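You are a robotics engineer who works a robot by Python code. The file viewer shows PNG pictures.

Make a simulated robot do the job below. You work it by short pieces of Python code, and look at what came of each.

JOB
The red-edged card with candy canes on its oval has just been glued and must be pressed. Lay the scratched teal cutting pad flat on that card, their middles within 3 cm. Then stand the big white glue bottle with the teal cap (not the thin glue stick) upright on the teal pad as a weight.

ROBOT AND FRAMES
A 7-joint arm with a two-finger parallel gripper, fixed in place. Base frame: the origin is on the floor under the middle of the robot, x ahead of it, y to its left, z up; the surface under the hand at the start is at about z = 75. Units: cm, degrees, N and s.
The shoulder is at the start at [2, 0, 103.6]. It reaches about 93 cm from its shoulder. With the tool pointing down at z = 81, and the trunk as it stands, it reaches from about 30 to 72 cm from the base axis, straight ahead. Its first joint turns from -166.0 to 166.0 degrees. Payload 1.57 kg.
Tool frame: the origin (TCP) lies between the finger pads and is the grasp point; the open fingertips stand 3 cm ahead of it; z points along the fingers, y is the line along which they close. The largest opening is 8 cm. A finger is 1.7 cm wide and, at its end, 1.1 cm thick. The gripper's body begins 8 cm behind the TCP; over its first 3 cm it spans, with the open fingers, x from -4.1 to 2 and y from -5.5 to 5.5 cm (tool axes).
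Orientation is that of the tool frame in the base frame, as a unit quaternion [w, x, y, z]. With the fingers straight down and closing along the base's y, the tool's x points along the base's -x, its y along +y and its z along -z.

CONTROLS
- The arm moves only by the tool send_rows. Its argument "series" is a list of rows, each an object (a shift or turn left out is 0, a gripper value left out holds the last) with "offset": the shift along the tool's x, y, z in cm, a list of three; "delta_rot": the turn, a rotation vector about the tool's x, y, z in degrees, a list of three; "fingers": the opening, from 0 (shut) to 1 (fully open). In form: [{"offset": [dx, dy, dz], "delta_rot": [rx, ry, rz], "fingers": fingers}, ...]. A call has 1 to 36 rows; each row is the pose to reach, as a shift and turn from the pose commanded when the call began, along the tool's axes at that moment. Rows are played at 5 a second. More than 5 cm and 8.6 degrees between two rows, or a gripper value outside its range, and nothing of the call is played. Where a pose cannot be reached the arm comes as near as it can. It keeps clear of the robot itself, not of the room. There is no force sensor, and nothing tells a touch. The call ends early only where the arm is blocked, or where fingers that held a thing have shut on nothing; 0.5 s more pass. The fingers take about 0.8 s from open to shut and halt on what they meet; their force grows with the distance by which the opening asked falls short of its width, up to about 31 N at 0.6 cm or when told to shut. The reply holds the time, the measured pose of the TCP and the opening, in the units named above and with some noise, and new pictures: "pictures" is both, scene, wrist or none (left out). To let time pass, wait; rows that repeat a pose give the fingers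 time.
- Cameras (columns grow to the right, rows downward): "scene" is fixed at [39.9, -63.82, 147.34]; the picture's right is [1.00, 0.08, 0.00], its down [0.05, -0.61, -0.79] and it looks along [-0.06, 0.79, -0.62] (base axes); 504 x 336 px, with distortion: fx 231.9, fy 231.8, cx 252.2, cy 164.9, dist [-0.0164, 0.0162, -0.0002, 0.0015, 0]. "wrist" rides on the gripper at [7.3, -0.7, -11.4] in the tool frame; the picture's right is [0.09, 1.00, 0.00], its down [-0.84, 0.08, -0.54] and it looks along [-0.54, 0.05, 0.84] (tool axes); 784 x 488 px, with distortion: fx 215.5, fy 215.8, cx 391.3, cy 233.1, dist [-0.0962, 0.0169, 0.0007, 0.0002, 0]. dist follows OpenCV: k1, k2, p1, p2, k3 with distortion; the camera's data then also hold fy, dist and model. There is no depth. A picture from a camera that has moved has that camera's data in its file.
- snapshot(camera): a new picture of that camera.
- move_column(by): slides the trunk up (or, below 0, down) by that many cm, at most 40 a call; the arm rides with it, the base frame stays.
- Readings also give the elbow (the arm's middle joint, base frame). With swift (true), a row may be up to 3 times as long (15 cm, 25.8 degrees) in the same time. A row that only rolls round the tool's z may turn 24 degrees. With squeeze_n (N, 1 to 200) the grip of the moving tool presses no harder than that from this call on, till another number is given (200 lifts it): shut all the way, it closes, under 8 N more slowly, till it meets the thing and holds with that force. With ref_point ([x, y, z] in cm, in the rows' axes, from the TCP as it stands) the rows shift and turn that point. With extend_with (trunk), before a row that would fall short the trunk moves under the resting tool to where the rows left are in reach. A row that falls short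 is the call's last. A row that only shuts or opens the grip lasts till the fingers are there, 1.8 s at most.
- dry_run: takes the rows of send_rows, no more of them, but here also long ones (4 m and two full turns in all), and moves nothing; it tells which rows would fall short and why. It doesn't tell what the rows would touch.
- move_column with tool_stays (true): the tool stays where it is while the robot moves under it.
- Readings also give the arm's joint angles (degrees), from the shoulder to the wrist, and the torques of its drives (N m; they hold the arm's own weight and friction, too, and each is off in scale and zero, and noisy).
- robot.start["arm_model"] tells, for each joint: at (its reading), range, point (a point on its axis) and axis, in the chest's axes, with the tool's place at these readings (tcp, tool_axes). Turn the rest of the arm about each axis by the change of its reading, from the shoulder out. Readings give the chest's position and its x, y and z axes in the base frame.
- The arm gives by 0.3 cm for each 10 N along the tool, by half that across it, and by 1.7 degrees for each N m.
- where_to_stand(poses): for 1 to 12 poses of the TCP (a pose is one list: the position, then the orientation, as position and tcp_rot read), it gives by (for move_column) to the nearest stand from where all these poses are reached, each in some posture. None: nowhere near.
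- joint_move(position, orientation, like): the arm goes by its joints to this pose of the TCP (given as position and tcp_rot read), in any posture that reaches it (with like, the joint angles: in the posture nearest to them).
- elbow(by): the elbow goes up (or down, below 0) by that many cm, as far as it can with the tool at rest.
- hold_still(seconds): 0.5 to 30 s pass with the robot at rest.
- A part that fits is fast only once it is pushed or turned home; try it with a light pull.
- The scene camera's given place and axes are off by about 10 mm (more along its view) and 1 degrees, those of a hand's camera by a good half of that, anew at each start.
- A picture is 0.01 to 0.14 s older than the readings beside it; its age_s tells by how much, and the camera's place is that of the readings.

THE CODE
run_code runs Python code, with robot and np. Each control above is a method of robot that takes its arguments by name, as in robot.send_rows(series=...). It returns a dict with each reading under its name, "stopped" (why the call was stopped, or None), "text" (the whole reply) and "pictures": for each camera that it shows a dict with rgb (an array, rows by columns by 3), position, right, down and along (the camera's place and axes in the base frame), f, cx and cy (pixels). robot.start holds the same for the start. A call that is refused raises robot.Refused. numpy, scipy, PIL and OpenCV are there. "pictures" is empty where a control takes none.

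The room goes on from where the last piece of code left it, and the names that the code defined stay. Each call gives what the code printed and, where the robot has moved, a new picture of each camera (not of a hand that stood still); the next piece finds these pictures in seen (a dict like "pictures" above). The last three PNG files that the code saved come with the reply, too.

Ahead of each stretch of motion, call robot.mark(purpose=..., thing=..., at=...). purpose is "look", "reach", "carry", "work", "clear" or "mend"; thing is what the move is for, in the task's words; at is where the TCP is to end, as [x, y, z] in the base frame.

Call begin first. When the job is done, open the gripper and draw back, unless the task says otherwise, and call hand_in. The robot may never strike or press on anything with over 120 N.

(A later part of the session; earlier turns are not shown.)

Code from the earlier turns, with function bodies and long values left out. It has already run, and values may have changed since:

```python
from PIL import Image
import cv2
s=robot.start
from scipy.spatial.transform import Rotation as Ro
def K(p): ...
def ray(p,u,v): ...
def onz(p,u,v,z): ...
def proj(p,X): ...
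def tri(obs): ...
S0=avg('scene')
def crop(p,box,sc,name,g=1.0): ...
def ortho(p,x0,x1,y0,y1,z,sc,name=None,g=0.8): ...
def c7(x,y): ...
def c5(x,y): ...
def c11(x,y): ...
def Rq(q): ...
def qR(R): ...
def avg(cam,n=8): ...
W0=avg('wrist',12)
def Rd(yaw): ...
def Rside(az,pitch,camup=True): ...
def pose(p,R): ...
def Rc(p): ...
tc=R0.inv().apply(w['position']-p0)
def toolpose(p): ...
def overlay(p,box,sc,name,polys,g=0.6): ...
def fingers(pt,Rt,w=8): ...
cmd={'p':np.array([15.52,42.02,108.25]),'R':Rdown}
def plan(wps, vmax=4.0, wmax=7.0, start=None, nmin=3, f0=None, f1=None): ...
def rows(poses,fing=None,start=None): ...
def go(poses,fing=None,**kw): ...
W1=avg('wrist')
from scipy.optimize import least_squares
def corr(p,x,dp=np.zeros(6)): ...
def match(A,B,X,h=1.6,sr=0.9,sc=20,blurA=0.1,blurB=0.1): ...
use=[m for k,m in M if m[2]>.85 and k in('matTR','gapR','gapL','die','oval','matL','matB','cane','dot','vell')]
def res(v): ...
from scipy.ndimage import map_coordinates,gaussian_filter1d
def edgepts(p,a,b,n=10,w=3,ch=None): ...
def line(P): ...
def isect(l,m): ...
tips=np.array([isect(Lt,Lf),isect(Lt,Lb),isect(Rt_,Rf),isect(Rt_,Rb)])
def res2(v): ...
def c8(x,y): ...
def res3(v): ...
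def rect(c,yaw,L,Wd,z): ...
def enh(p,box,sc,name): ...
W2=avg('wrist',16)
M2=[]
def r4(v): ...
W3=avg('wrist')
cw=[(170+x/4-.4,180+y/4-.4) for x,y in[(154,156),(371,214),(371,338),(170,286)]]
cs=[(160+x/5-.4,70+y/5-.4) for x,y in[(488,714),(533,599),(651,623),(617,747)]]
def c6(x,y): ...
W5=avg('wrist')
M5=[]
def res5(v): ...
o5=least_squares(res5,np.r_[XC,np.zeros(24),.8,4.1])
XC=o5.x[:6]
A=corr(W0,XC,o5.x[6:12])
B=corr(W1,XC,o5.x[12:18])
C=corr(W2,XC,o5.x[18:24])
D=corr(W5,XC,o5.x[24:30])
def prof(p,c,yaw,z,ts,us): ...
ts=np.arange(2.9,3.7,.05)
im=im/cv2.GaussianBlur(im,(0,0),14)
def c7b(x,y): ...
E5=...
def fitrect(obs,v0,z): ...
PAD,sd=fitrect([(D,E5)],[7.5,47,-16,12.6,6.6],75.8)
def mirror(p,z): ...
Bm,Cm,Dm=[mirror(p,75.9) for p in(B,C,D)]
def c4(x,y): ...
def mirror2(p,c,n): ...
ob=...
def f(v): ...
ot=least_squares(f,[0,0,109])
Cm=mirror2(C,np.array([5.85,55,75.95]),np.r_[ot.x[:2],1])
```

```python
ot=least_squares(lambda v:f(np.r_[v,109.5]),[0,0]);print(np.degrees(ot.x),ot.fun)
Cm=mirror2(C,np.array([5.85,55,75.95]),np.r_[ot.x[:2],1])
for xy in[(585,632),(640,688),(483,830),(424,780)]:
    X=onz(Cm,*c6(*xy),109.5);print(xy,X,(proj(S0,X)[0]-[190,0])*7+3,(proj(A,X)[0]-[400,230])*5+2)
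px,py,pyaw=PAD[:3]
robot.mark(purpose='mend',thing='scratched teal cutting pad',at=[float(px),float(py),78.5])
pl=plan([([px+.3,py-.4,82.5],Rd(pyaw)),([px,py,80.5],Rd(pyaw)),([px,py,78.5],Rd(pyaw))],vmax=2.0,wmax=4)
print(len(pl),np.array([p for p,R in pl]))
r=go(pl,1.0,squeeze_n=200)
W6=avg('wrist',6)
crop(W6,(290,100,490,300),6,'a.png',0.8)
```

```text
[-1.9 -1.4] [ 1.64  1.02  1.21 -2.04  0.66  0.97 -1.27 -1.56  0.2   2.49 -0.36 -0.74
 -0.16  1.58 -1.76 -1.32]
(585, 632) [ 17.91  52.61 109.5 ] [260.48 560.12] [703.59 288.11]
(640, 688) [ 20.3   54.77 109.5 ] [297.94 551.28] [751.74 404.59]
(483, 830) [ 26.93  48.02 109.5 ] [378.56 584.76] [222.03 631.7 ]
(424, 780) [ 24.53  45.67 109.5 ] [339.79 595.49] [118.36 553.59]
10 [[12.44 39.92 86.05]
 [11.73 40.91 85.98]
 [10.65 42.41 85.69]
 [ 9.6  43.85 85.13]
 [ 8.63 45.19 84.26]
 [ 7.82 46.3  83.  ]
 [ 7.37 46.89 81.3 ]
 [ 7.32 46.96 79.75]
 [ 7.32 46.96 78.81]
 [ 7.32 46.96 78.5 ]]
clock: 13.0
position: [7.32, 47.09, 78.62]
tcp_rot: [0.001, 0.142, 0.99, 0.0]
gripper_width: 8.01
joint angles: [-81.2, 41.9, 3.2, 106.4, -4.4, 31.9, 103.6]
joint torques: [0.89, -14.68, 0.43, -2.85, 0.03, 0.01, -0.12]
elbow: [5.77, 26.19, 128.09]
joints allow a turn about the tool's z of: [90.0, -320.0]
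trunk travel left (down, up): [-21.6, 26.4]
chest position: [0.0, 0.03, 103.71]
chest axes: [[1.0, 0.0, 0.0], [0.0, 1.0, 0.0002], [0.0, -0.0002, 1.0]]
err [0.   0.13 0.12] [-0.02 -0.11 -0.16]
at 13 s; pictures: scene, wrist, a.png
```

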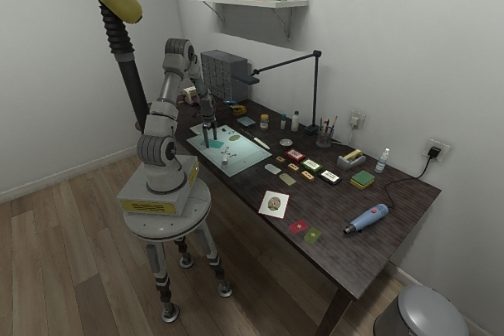

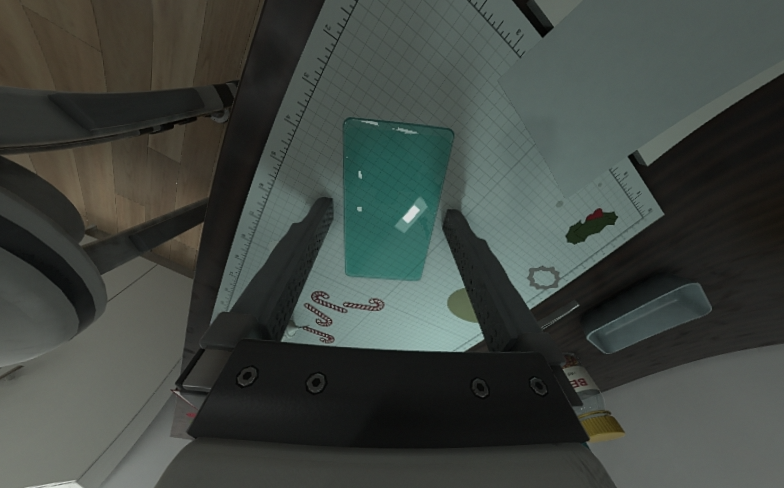

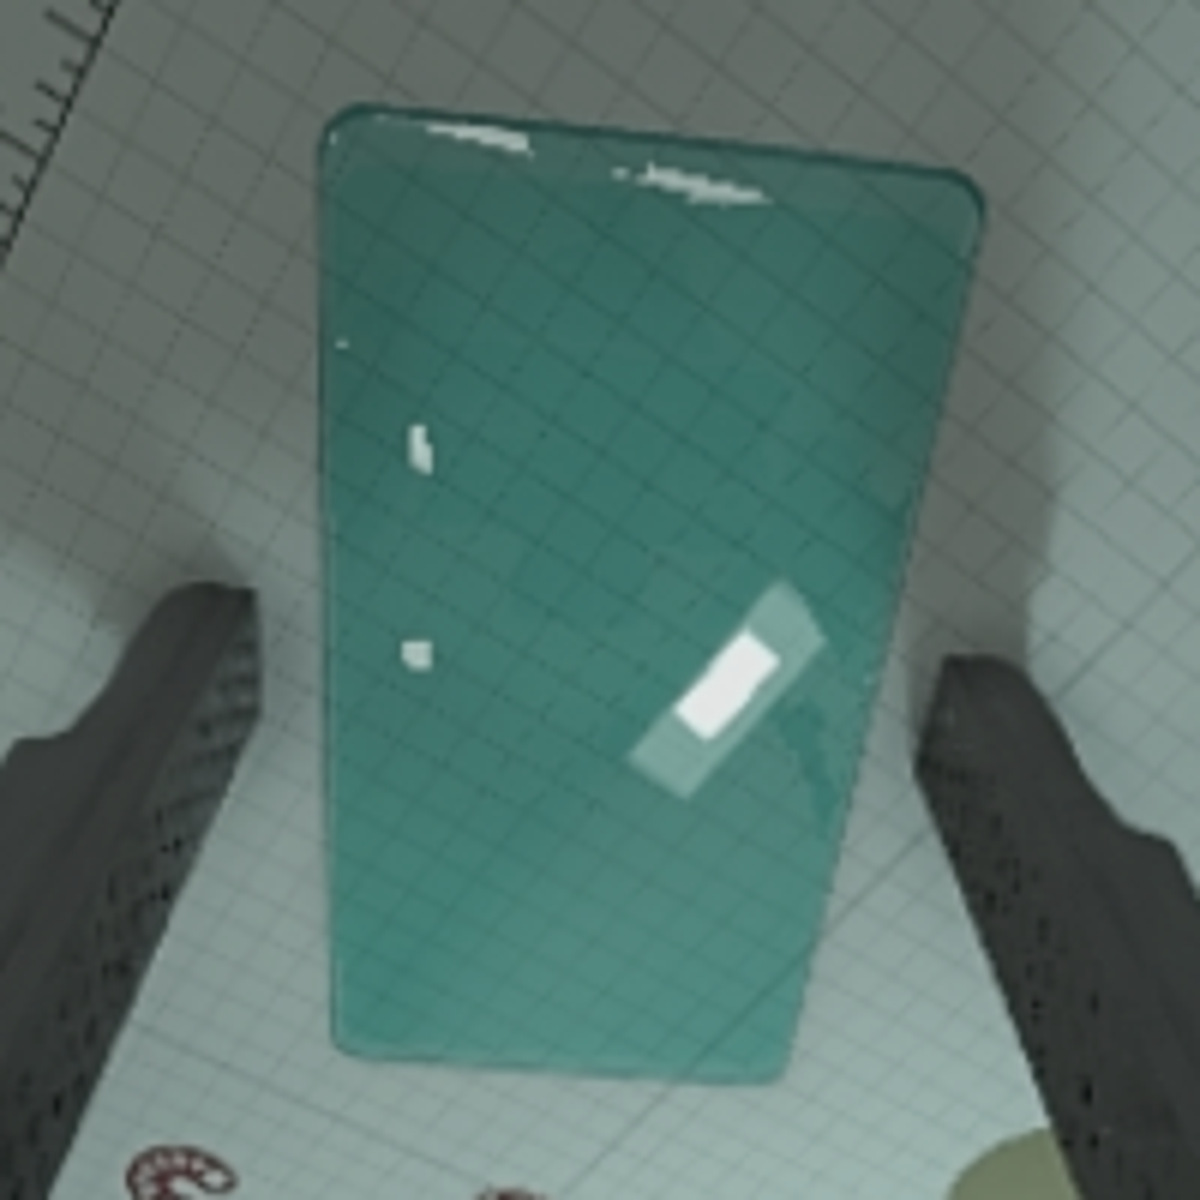

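```python
def register(Wk,refs,z=75.6):
    Ck=corr(Wk,XC);MM=[]
    for ref,x_,y_,h in refs:
        m=match(ref,Ck,[x_,y_,z],h,sr=.5,sc=30,blurA=.04,blurB=.05)
        if m and m[2]>.8:MM.append((onz(ref,*m[0],z),m[1]))
    o=least_squares(lambda v:np.r_[np.concatenate([proj(corr(Wk,XC,v),X)[0]-uv for X,uv in MM])/.15,v/.3],np.zeros(6))
    pt,Rt=toolpose(Wk);print(len(MM),pt+o.x[:3],(Ro.from_rotvec(o.x[3:],degrees=True)*Rt).apply([0,0,1])*57.3,o.fun.std());return corr(Wk,XC,o.x)
refs=[(B,*t) for t in [(11.8,68.8,1),(6.3,65,1),(-1.7,56.9,1.1),(17.2,60,1.3),(-3,53.5,1.2),(0,42.5,1.5),(3,40,1.5),(-2,44.5,1.5),(7,36,1.5)]]
C2=register(W2,refs);C3=register(W3,refs);C6=register(W6,refs)
E6=[edgepts(W6,c6(*a),c6(*b),20,2.5,0) for a,b in [((390,107),(930,168)),((980,250),(797,1040)),((750,1083),(380,1060)),((333,1010),(318,190))]]
print(fitrect([(C6,E6)],[7.5,47,-16,12.6,6.6],75.8))
C6m=mirror(C6,75.9)
print(tri([(C6m,*c6(782,577)),(Dm,*c7b(378,928))]),tri([(C6m,*c6(750,630)),(Dm,*c7b(348,1005))]))
for xy in[(782,577),(828,638),(686,800),(625,758)]:
    X=onz(C6m,*c6(*xy),110.5);print(xy,X,(proj(S0,X)[0]-[190,0])*7+3,(proj(A,X)[0]-[400,230])*5+2)
ortho(A,0,60,-5,60,75.6,18,'a.png')
S6=avg('scene');crop(S6,(150,20,280,170),8,'b.png',0.7)
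```

```text
9 [ 5.7  55.03 78.63] [  0.23  -0.12 -57.3 ] 0.6071248759003395
9 [ 5.69 54.96 78.62] [ -0.02   0.08 -57.3 ] 1.278706961628161
7 [ 7.2  47.02 78.62] [  0.23  -0.3  -57.3 ] 1.4420896661527833
(array([  7.34,  46.99, -16.09,  12.53,   6.68]), np.float64(0.03139932561501812))
(array([14.77, 50.52, 96.06]), [array([-1.63, -0.69]), array([1.65, 0.28])]) (array([16.51, 49.42, 96.7 ]), [array([-1.81, -0.75]), array([1.84, 0.31])])
(782, 577) [ 21.24  51.82 110.5 ] [304.22 550.59] [582.97 498.33]
(828, 638) [ 24.26  53.39 110.5 ] [349.32 544.55] [589.39 608.54]
(686, 800) [ 31.    46.44 110.5 ] [435.55 579.35] [ 98.78 786.19]
(625, 758) [ 28.38  44.16 110.5 ] [393.69 589.76] [ -1.86 722.11]
at 13 s; pictures: a.png, b.png
```

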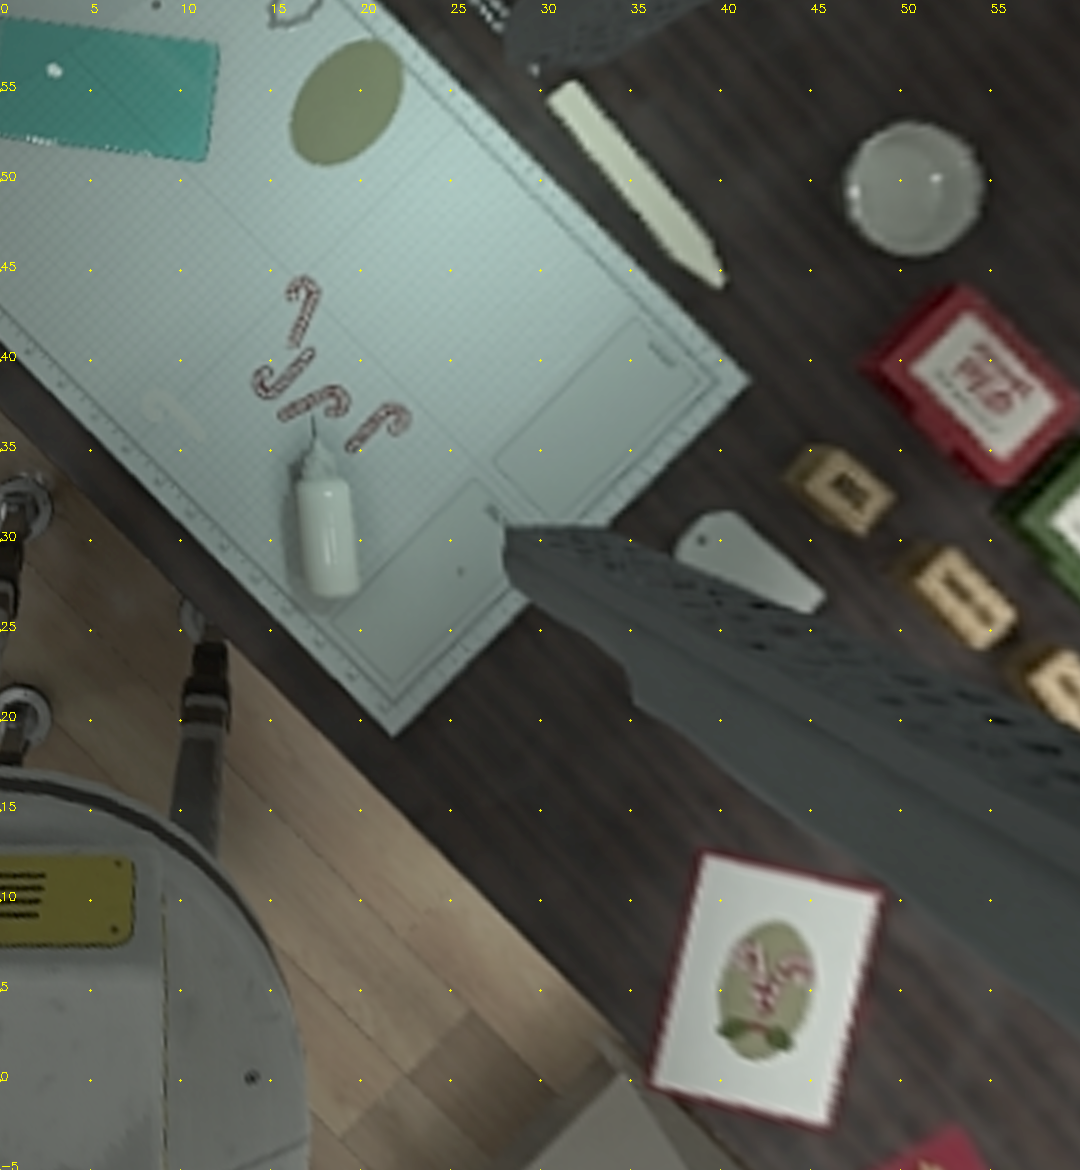

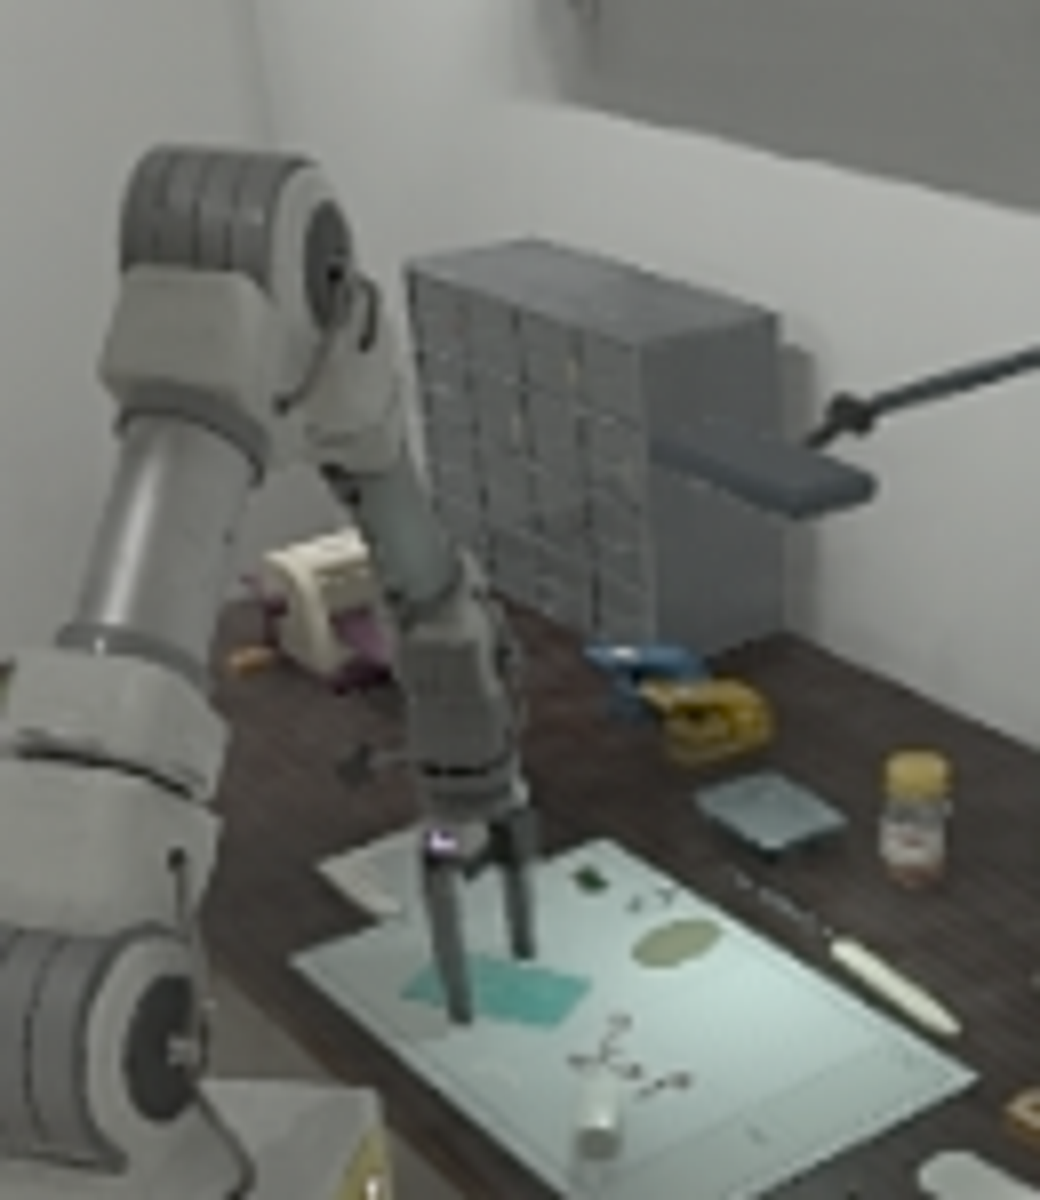

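```python
p=cmd['p']+[0,-.04,-.05]
r=go([(p,cmd['R']),(p,cmd['R'])],[6.44/8,6.44/8])
W7=avg('wrist',6)
crop(W7,(290,100,490,300),6,'a.png',0.8)
```

```text
clock: 14.0
position: [7.22, 46.92, 78.6]
tcp_rot: [0.0, 0.141, 0.99, -0.001]
gripper_width: 6.62
joint angles: [-81.0, 41.8, 3.3, 106.5, -4.3, 31.8, 103.5]
joint torques: [0.14, -12.82, 0.18, -3.44, -0.05, -0.36, -0.05]
elbow: [5.77, 26.19, 128.09]
joints allow a turn about the tool's z of: [90.0, -320.0]
trunk travel left (down, up): [-21.6, 26.4]
chest position: [0.0, 0.0, 103.7]
chest axes: [[1.0, 0.0, 0.0001], [0.0, 1.0, 0.0005], [-0.0001, -0.0005, 1.0]]
err [-0.1  -0.    0.15] [-0.11  0.02 -0.05]
at 14 s; pictures: scene, wrist, a.png
```

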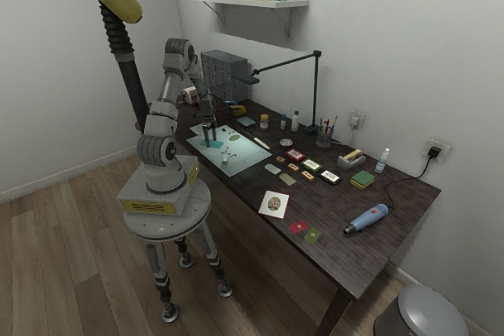

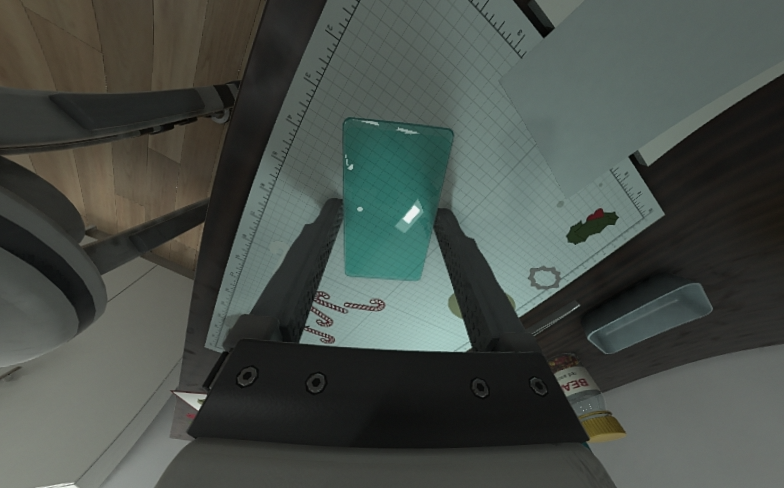

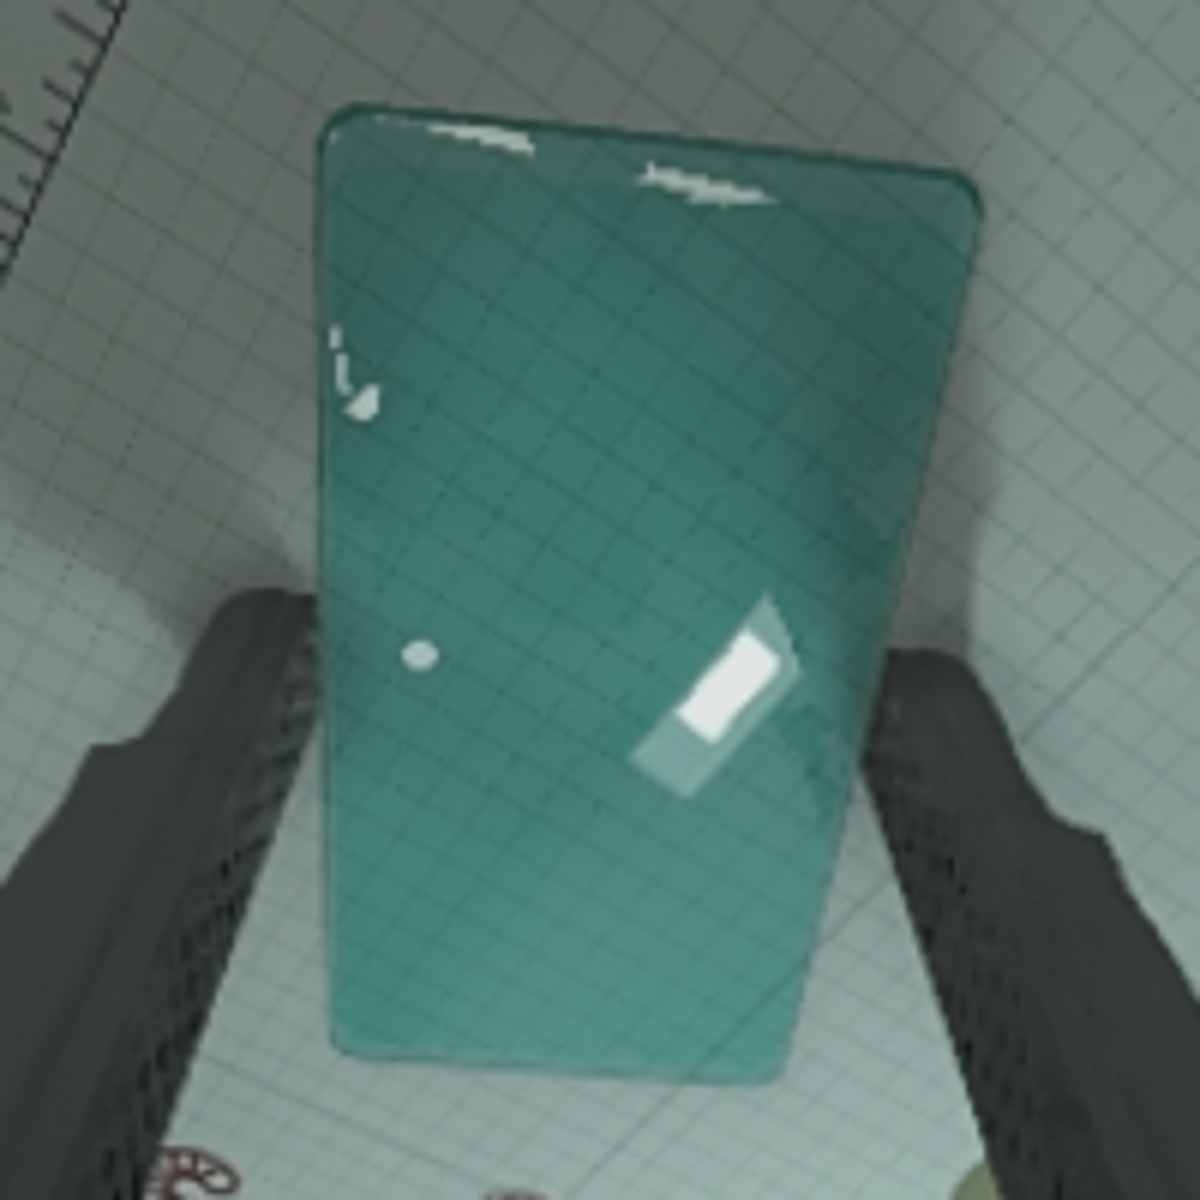

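```python
from scipy.interpolate import CubicSpline
x,y,z=cmd['p']
Wp=np.array([[x,y,pyaw],[16.5,43.6,-28],[24.5,38,-46],[30.5,28.5,-64],[36.5,17,-82],[43.2,4.3,-102.5]])
t=np.r_[0,np.cumsum(np.linalg.norm(np.diff(Wp[:,:2],axis=0),axis=1))];cs_=CubicSpline(t,Wp,bc_type='natural')
n=33;v=np.array([min(1,(i+.5)/5,(n-i-.5)/5) for i in range(n)]);u=np.r_[0,0,0,np.cumsum(v)/v.sum()*t[-1]]
zz=np.r_[78.65,78.95,79.3,79.6,79.8,np.full(31,79.9)]
pl=[(np.r_[cs_(a)[:2],b],Rd(cs_(a)[2])) for a,b in zip(u,zz)]
d=robot.dry_run(series=rows(pl));print(len(pl),t[-1],d['text'])
if 'every row' in d['text']:
    robot.mark(purpose='carry',thing='scratched teal cutting pad',at=[43.2,4.3,78.3])
    r=go(pl,6.44/8)
    W8=avg('wrist');S8=avg('scene')
    crop(W8,(270,80,510,310),5,'a.png',0.8);crop(S8,(230,150,330,240),10,'b.png',0.8)
```

```text
36 58.09631823849756 every row is in reach
clock: 21.5
position: [43.34, 4.34, 79.88]
tcp_rot: [0.001, 0.78, 0.626, -0.001]
gripper_width: 6.6
joint angles: [-17.0, 35.4, -13.0, 119.0, 16.4, 27.3, 94.2]
joint torques: [0.52, -13.98, -0.68, -3.61, 0.07, -0.11, -0.11]
elbow: [24.7, 6.26, 131.29]
joints allow a turn about the tool's z of: [120.0, -340.0]
trunk travel left (down, up): [-21.6, 26.4]
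chest position: [0.0, 0.03, 103.72]
chest axes: [[1.0, 0.0, -0.0001], [0.0, 1.0, 0.0001], [0.0001, -0.0001, 1.0]]
err [ 0.14  0.04 -0.02] [-0.16  0.02 -0.  ]
at 22 s; pictures: scene, wrist, a.png, b.png
```

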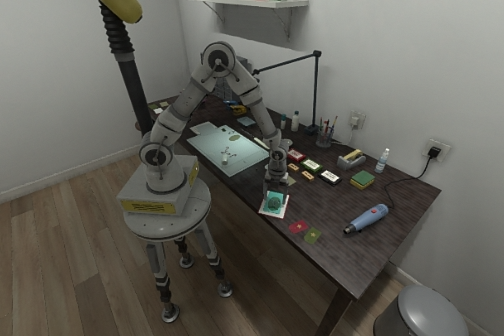

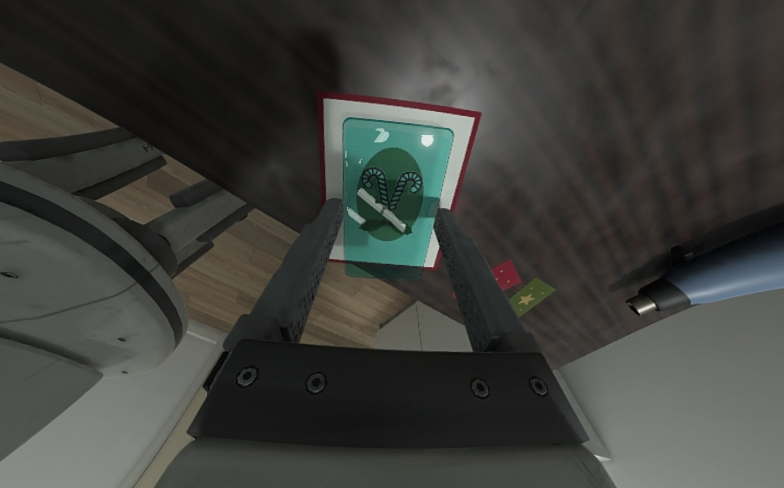

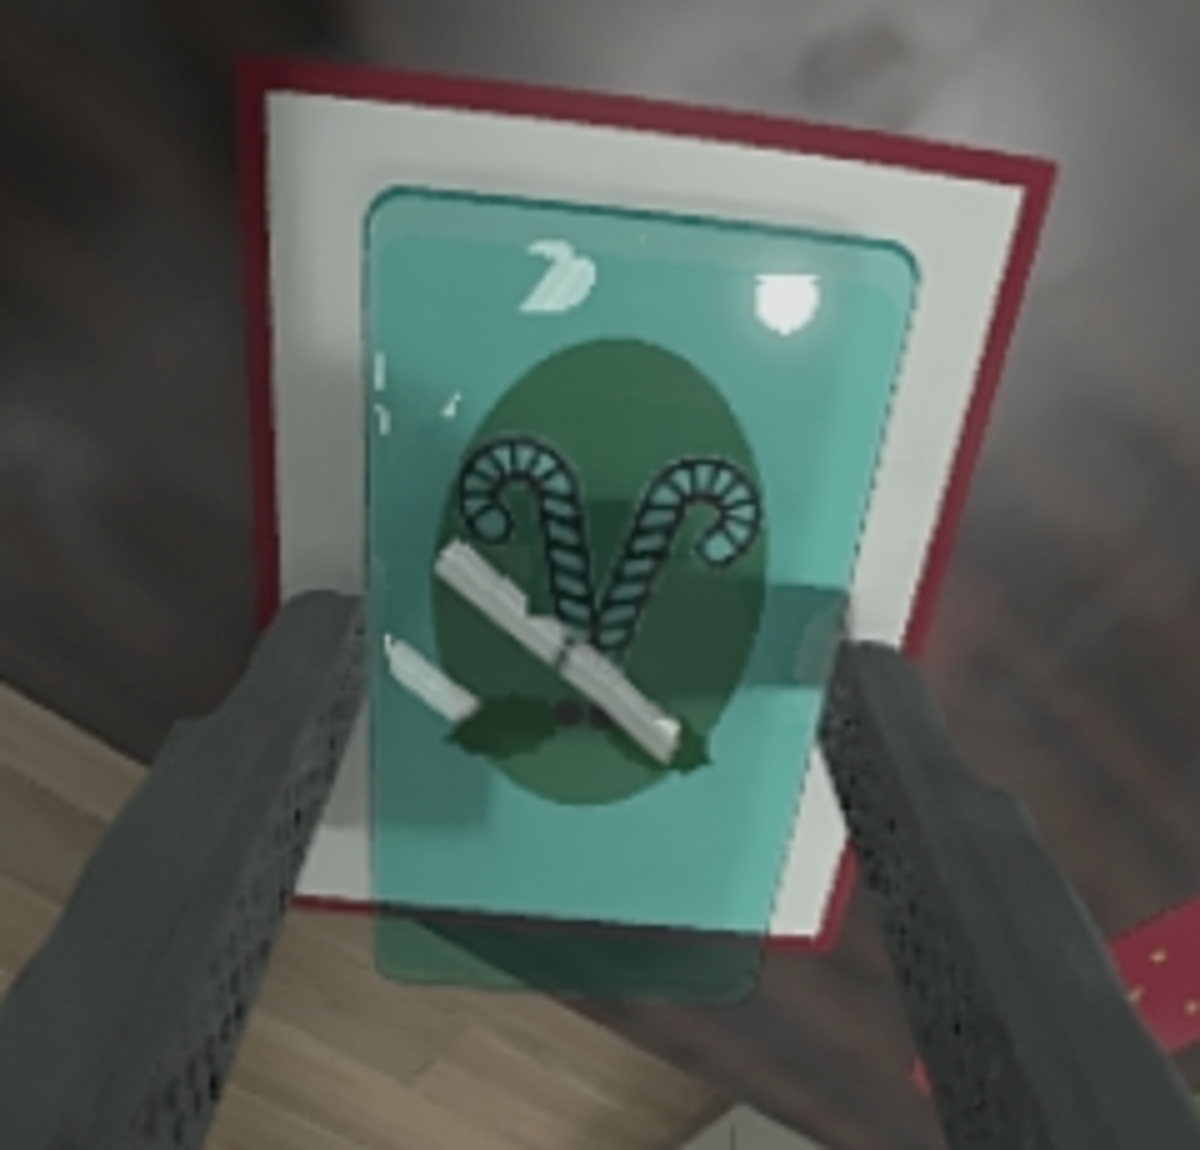

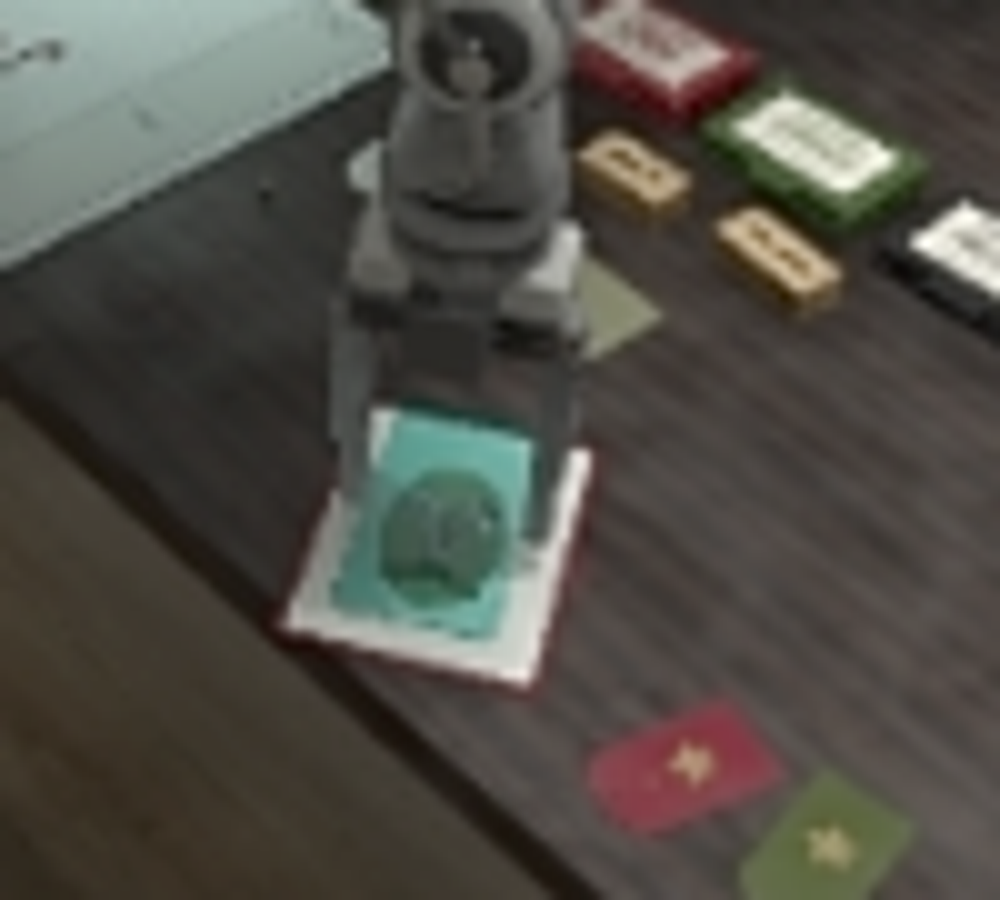

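```python
C8=corr(W8,XC)
def c5b(x,y): return (270+(x+.5)/5-.5,80+(y+.5)/5-.5)
k8=[c5b(236,56),c5b(1060,163),c5b(828,953)]
for z_ in(75.0,75.2,75.4):
    Q=np.array([onz(C8,*k,z_) for k in k8]);d=Q[1]-Q[2];print(Q,(Q[0]+Q[2])/2,np.linalg.norm(Q[1]-Q[0]),np.linalg.norm(d),np.degrees(np.arctan2(d[1],d[0])))
    Q=np.array([onz(A,*a,z_) for a in cw]);print('  A',Q.mean(0),np.linalg.norm(Q-np.roll(Q,1,0),axis=1))
    Q=np.array([onz(S0,*a,z_) for a in cs]);print('  S',Q.mean(0),np.linalg.norm(Q-np.roll(Q,1,0),axis=1))
for k,a in zip(k8,cw[1:]): print(tri([(C8,*k),(A,*a)]))
E8=[edgepts(W8,c6(*a),c6(*b),20,2.5,0) for a,b in [((390,107),(930,168)),((980,250),(910,550)),((750,1083),(380,1060)),((320,500),(318,190))]]
print(fitrect([(C8,E8)],[43,4,-102,12.6,6.6],77.08))
```

```text
[[39.48 12.74 75.  ]
 [50.09 10.3  75.  ]
 [46.83 -3.36 75.  ]] [43.15  4.69 75.  ] 10.890126542804417 14.044495399303907 76.5549022449243
  A [43.03  4.63 75.  ] [10.63 13.75 10.63 13.98]
  S [43.81  3.19 75.  ] [10.54 13.87 10.57 14.22]
[[39.54 12.73 75.2 ]
 [50.02 10.32 75.2 ]
 [46.79 -3.17 75.2 ]] [43.16  4.78 75.2 ] 10.753243786387527 13.86796400316404 76.55490224492432
  A [42.87  4.8  75.2 ] [10.58 13.69 10.58 13.92]
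  S [43.8   3.01 75.2 ] [10.51 13.83 10.54 14.18]
[[39.59 12.71 75.4 ]
 [49.94 10.33 75.4 ]
 [46.76 -2.98 75.4 ]] [43.17  4.87 75.4 ] 10.616361029970628 13.691432607024177 76.5549022449243
  A [42.72  4.96 75.4 ] [10.53 13.63 10.53 13.86]
  S [43.79  2.82 75.4 ] [10.48 13.79 10.51 14.14]
(array([39.4 , 12.65, 74.98]), [array([-0.72,  1.78]), array([0.44, 0.24])])
(array([50.04, 10.19, 74.8 ]), [array([-1.99,  1.74]), array([0.39, 0.44])])
(array([46.86, -3.58, 74.8 ]), [array([0.01, 0.25]), array([ 0.1 , -0.02])])
(array([  43.16,    4.3 , -101.98,   12.51,    6.72]), np.float64(0.045044333822635))
at 22 s; pictures: none, as the robot has not moved
```

```python
r=go(plan([([43.17,4.72,78.2],Rd(-103.8))],vmax=0.7),6.44/8)
W9=avg('wrist',4)
crop(W9,(270,80,510,310),5,'a.png',0.8)
```

```text
clock: 22.8
position: [43.2, 4.51, 78.15]
tcp_rot: [0.002, 0.785, 0.619, 0.0]
gripper_width: 6.6
joint angles: [-16.7, 37.8, -12.3, 118.8, 17.6, 25.1, 94.4]
joint torques: [0.74, -12.99, -0.68, -3.57, 0.1, -0.14, -0.08]
elbow: [25.9, 6.31, 130.13]
joints allow a turn about the tool's z of: [120.0, -340.0]
trunk travel left (down, up): [-21.6, 26.4]
chest position: [-0.01, 0.04, 103.73]
chest axes: [[1.0, 0.0, 0.0001], [0.0, 1.0, 0.0], [-0.0001, 0.0, 1.0]]
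err [ 0.03 -0.21 -0.05] [-0.18 -0.14  0.31]
at 23 s; pictures: scene, wrist, a.png
```

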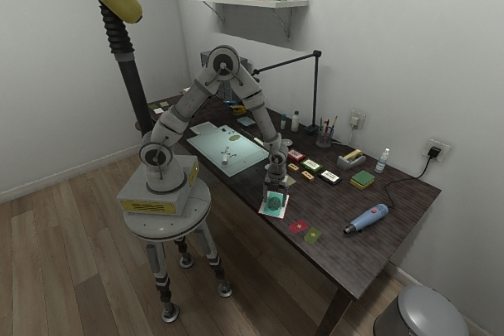

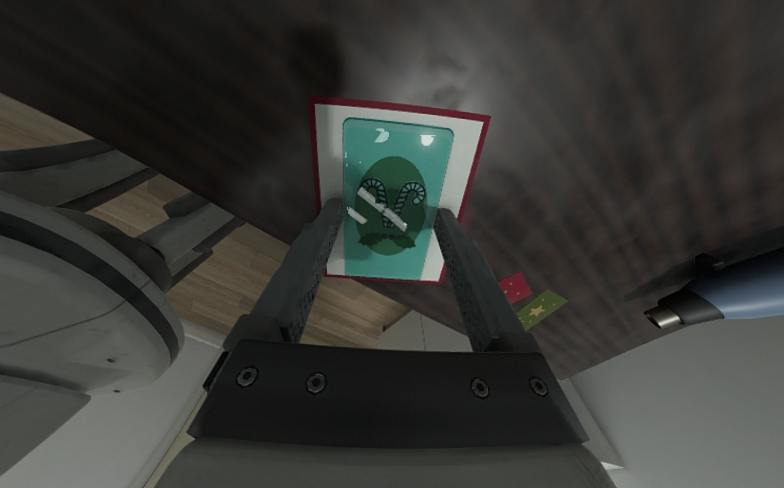

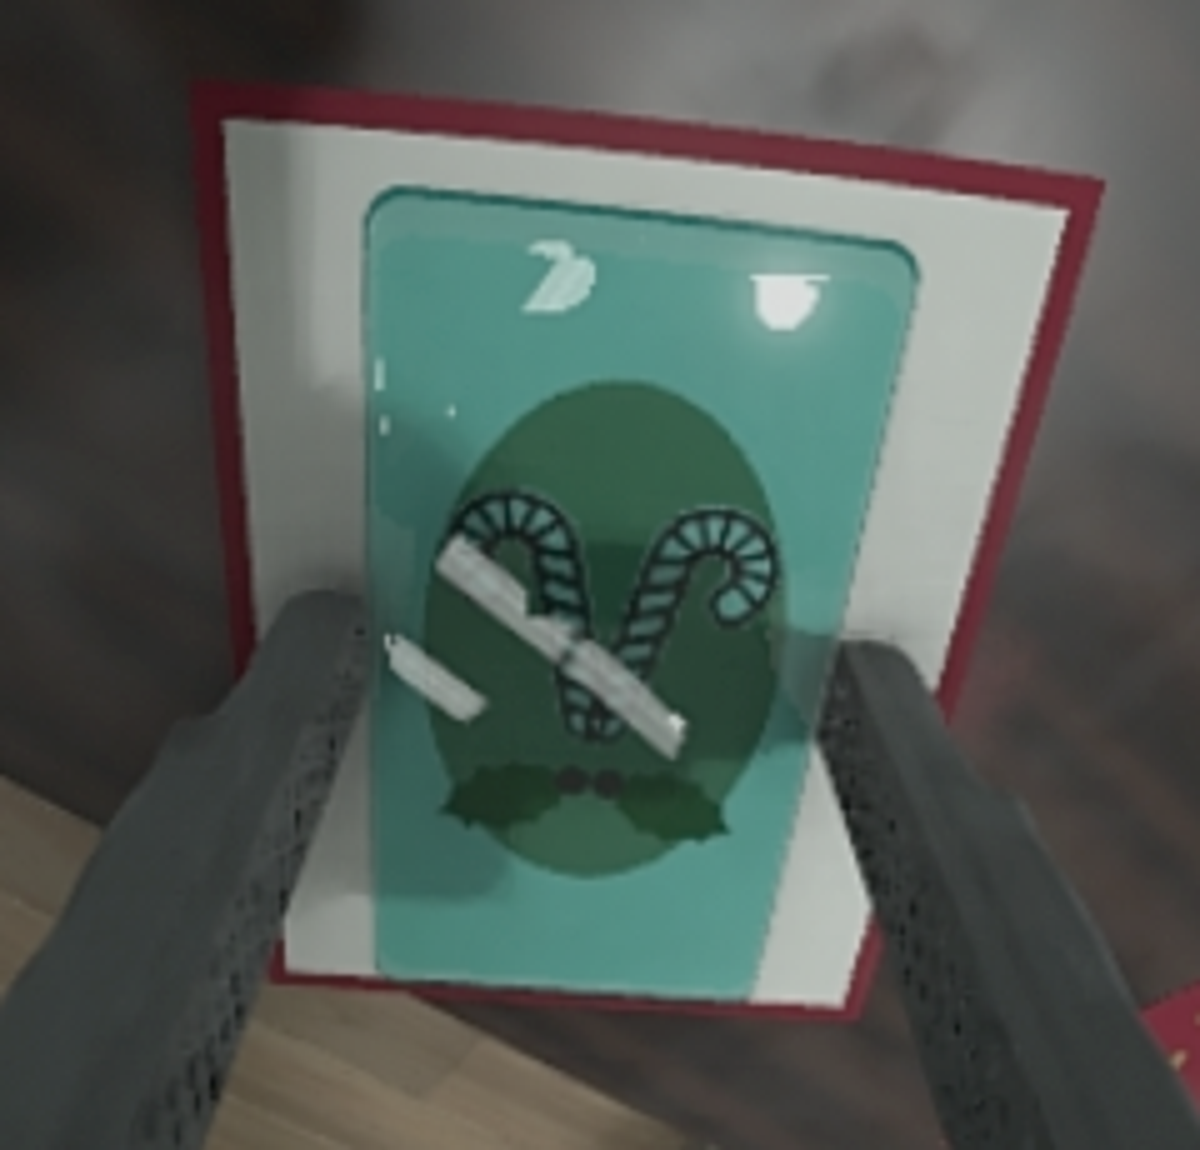

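```python
am=s['arm_model']
def fk(q,ch):
    T=np.eye(4);pts=[]
    for qi,q0,pt,ax in zip(q,am['at'],am['point'],am['axis']):
        pt=np.array(pt);pts.append((T@np.r_[pt,1])[:3]+ch)
        Rm=Ro.from_rotvec(np.array(ax)/np.linalg.norm(ax)*np.radians(qi-q0)).as_matrix();G=np.eye(4);G[:3,:3]=Rm;G[:3,3]=pt-Rm@pt;T=T@G
    return (T@np.r_[am['tcp'],1])[:3]+ch,Ro.from_matrix(T[:3,:3]@np.array(am['tool_axes']).T),np.array(pts)
def ik(p,R,q0,ch):
    def f(q):
        a,b,_=fk(q,ch);return np.r_[a-p,(b*R.inv()).as_rotvec()*30,(q-q0)*.003,q[2]*.001]
    return least_squares(f,q0).x
print(fk(r['joint angles'],np.array(r['chest position']))[0])
for az in(51,58,65):
    for pit in(10,15,20,25):
        print(az,pit,robot.where_to_stand(poses=[pose([56.2,67.5,80.7],Rside(az,pit))])['text'],'|',robot.where_to_stand(poses=[pose([43.2,4.6,81.2],Rside(az,pit))])['text'])
print('stick',onz(S0,*c7(651,898),75),'bottle',onz(S0,*c7(732,910),75),'D',onz(D,550+355/5,230+362/5,75),onz(D,550+280/5,230+490/5,75))
```

```text
[43.18  4.6  78.23]
51 10 by: -20.0 | by: 0.0
51 15 by: -10.0 | by: 0.0
51 20 by: -10.0 | by: 0.0
51 25 by: -10.0 | by: 0.0
58 10 by: -20.0 | by: 0.0
58 15 by: -10.0 | by: 0.0
58 20 by: -10.0 | by: 0.0
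58 25 by: -10.0 | by: 0.0
65 10 by: -20.0 | by: 0.0
65 15 by: -10.0 | by: 0.0
65 20 by: -10.0 | by: 0.0
65 25 by: None | by: 0.0
stick [48.89 67.94 75.  ] bottle [56.09 66.3  75.  ] D [48.56 69.42 75.  ] [56.44 68.12 75.  ]
at 23 s; pictures: scene, wrist
```

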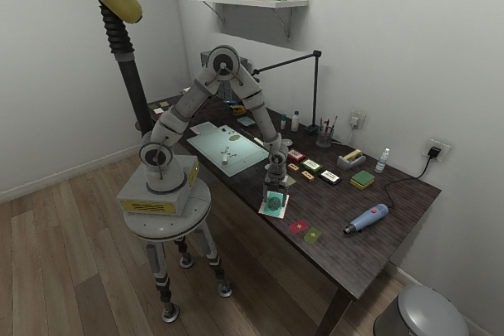

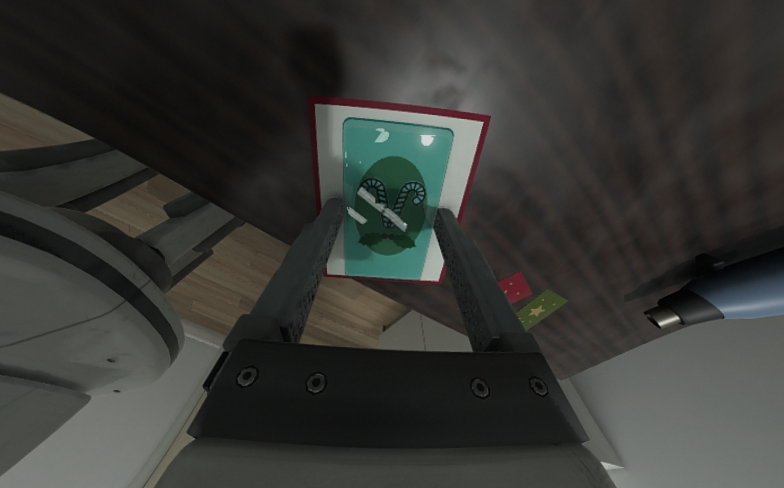

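```python
RB=Rside(63,18)
x,y,z=cmd['p']
rel=[(np.array([x,y,z+dz]),cmd['R']) for dz in(0.03,.1,.4,1.4,2.6)]
st={'p':rel[-1][0],'R':cmd['R']}
pl1=plan([([x+.1,y+1.5,84],Rside(75.5,84)),([44.5,18,86.5],Rside(69,50)),([46.5,35,86],RB)],start=st,vmax=4,wmax=7)
st2={'p':pl1[-1][0],'R':RB}
pl2=plan([([48.2,48,84],RB),([51.3,57.7,81.8],RB)],start=st2)
pl3=plan([([56.3,67.5,80.7],RB)],start={'p':pl2[-1][0],'R':RB})
lamp=np.array([[a+c,b+c,110] for a,b in zip(np.linspace(21,32.5,8),np.linspace(56,45.5,8)) for c in(-2.5,2.5)]+[np.array([32,53,113])*(1-t)+t*np.array([62,65,120]) for t in np.linspace(0,1,10)])
def sim(pl,q,ch):
    for p,R in pl:
        q=ik(p,R,q,ch);a,b,pts=fk(q,ch);chain=np.vstack([pts[1:],a])
        S=np.vstack([np.linspace(u,v,8) for u,v in zip(chain[:-1],chain[1:])]+[a+b.apply(tc)])
        print(p,q.round(0),pts[3].round(0),round(np.linalg.norm(S[:,None]-lamp,axis=2).min(),1))
    return q
q=sim(pl1,np.array(r['joint angles']),np.array([0,0,103.7]));print()
q=sim(pl2+pl3,q,np.array([0,0,89.7]))
print(len(rel+pl1),robot.dry_run(series=rows(rel+pl1))['text'])
```

```text
[43.19  5.06 81.74] [-17.  33. -13. 119.  17.  29.  95.] [ 23.   6. 132.] 38.0
[43.26  6.03 83.84] [-14.  29. -10. 120.  19.  31.  93.] [ 22.   4. 133.] 36.7
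[43.41  7.86 84.8 ] [ -8.  27.  -4. 121.  26.  30.  88.] [ 21.   3. 134.] 35.7
[43.6   9.85 85.51] [ -3.  27.   2. 123.  35.  28.  81.] [ 21.   1. 134.] 34.7
[43.83 12.01 86.01] [  3.  27.   9. 124.  45.  26.  73.] [ 21.  -0. 134.] 33.7
[44.09 14.34 86.34] [  9.  28.  16. 125.  57.  24.  62.] [ 22.  -2. 134.] 32.7
[44.37 16.86 86.49] [ 13.  30.  23. 126.  71.  23.  49.] [ 23.  -4. 133.] 31.7
[44.67 19.58 86.5 ] [ 14.  33.  25. 127.  90.  25.  32.] [ 24.  -4. 132.] 30.5
[45.02 22.6  86.48] [ 10.  35.  23. 128. 106.  30.  18.] [ 25.  -3. 131.] 29.1
[45.41 25.91 86.43] [  5.  39.  21. 128. 119.  37.   8.] [ 27.  -1. 130.] 27.5
[45.83 29.48 86.32] [  0.  43.  21. 126. 128.  44.   1.] [ 29.   1. 128.] 25.9
[46.2  32.55 86.17] [ -4.  46.  20. 125. 134.  50.  -3.] [ 30.   3. 126.] 24.6
[46.43 34.39 86.04] [ -6.  49.  20. 123. 137.  53.  -5.] [ 31.   4. 125.] 24.0
[46.5 35.  86. ] [ -7.  49.  20. 122. 138.  55.  -5.] [ 31.   5. 125.] 23.8

[46.54 35.99 85.88] [ -5.  28.  24. 124. 133.  42.  14.] [ 21.   3. 120.] 23.2
[46.72 38.37 85.57] [ -9.  30.  23. 122. 136.  41.  12.] [ 22.   5. 119.] 22.1
[47.16 42.   85.04] [-15.  32.  22. 117. 141.  39.  10.] [ 23.   7. 118.] 21.0
[47.75 45.59 84.43] [-20.  36.  21. 112. 145.  37.   9.] [ 24.   9. 117.] 19.8
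[48.44 49.16 83.78] [-24.  39.  19. 106. 147.  35.   8.] [ 24.  11. 116.] 19.2
[49.42 52.64 83.04] [-28.  43.  18.  99. 149.  32.   8.] [ 25.  14. 114.] 19.5
[50.42 55.47 82.37] [-31.  47.  17.  93. 150.  29.   9.] [ 26.  16. 112.] 18.7
[51.07 57.15 81.94] [-33.  49.  17.  89. 149.  28.   9.] [ 26.  17. 111.] 18.1
[51.3 57.7 81.8] [-34.  50.  16.  87. 149.  27.  10.] [ 26.  17. 110.] 17.8
[51.69 58.47 81.71] [-34.  51.  16.  85. 149.  27.  11.] [ 26.  18. 110.] 17.6
[52.65 60.34 81.5 ] [-36.  54.  16.  80. 147.  24.  13.] [ 27.  19. 108.] 17.1
[54.11 63.21 81.18] [-37.  59.  17.  70. 143.  19.  15.] [ 27.  20. 106.] 16.9
[55.33 65.59 80.91] [-37.  64.  20.  61. 138.  14.  18.] [ 28.  21. 103.] 17.3
[56.06 67.02 80.75] [-37.  67.  24.  55. 132.  10.  21.] [ 29.  22. 101.] 18.1
[56.3 67.5 80.7] [-36.  69.  26.  52. 129.   9.  22.] [ 29.  22. 100.] 18.4
19 every row is in reach
at 23 s; pictures: scene, wrist
```

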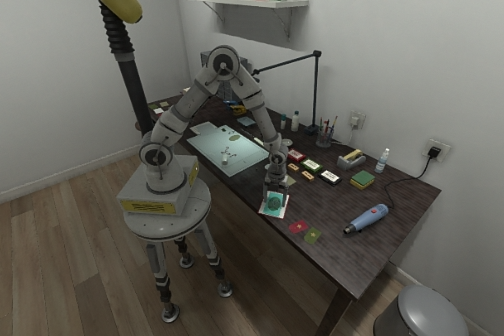

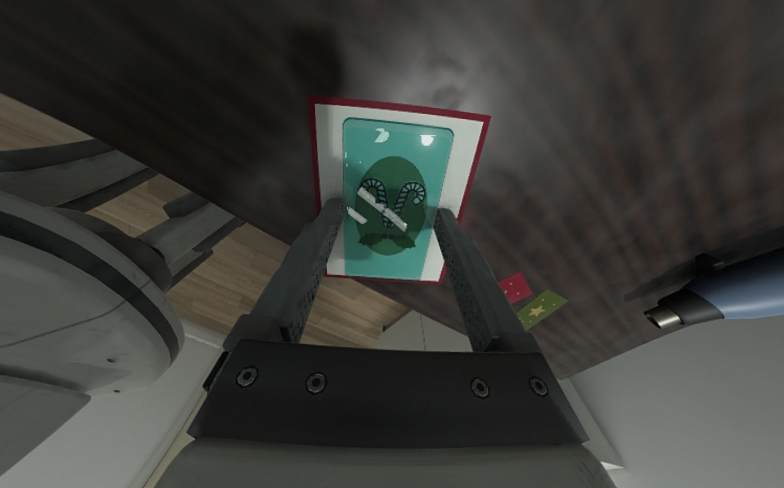

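```python
rel=[(np.array([x,y,z+dz]),cmd['R']) for dz in(0,.5,1.6,2.6)]
robot.mark(purpose='clear',thing='scratched teal cutting pad',at=[float(x),float(y),float(z+2.6)])
r=go(rel,0.9)
if not r['stopped'] and r['gripper_width']>7.0:
    robot.mark(purpose='reach',thing='big white glue bottle with the teal cap',at=[56.3,67.5,80.7])
    r=go(pl1,np.linspace(.9,.82,len(pl1))*0+.82)
    W10=avg('wrist');S10=avg('scene')
    crop(W10,(250,20,550,260),5,'a.png',0.8);crop(S10,(230,150,330,240),10,'b.png',0.8)
```

```text
clock: 24.3
position: [43.17, 4.7, 80.67]
tcp_rot: [0.0, 0.787, 0.618, -0.001]
gripper_width: 7.21
joint angles: [-18.4, 34.4, -14.1, 119.0, 16.5, 28.5, 95.8]
joint torques: [0.19, -14.73, -1.38, -4.34, -0.13, 0.03, -0.04]
elbow: [23.86, 6.26, 131.43]
joints allow a turn about the tool's z of: [120.0, -340.0]
trunk travel left (down, up): [-21.6, 26.4]
chest position: [0.0, 0.04, 103.72]
chest axes: [[1.0, 0.0, 0.0], [0.0, 1.0, 0.0], [0.0, 0.0, 1.0]]
err [ 0.   -0.02 -0.13] [-0.07  0.09  0.08]
clock: 27.6
position: [46.7, 34.71, 85.88]
tcp_rot: [-0.307, 0.69, 0.423, 0.5]
gripper_width: 6.58
joint angles: [5.6, 54.5, 34.2, 122.3, 139.2, 47.0, -15.9]
joint torques: [-0.04, -14.51, 3.98, -2.67, -0.34, 0.77, -0.01]
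elbow: [33.08, -1.25, 122.34]
joints allow a turn about the tool's z of: [240.0, -230.0]
trunk travel left (down, up): [-21.6, 26.4]
chest position: [0.0, 0.04, 103.71]
chest axes: [[1.0, 0.0, 0.0], [0.0, 1.0, 0.0], [0.0, 0.0, 1.0]]
err [ 0.2  -0.29 -0.12] [-0.09  0.09  0.05]
at 28 s; pictures: scene, wrist, a.png, b.png
```

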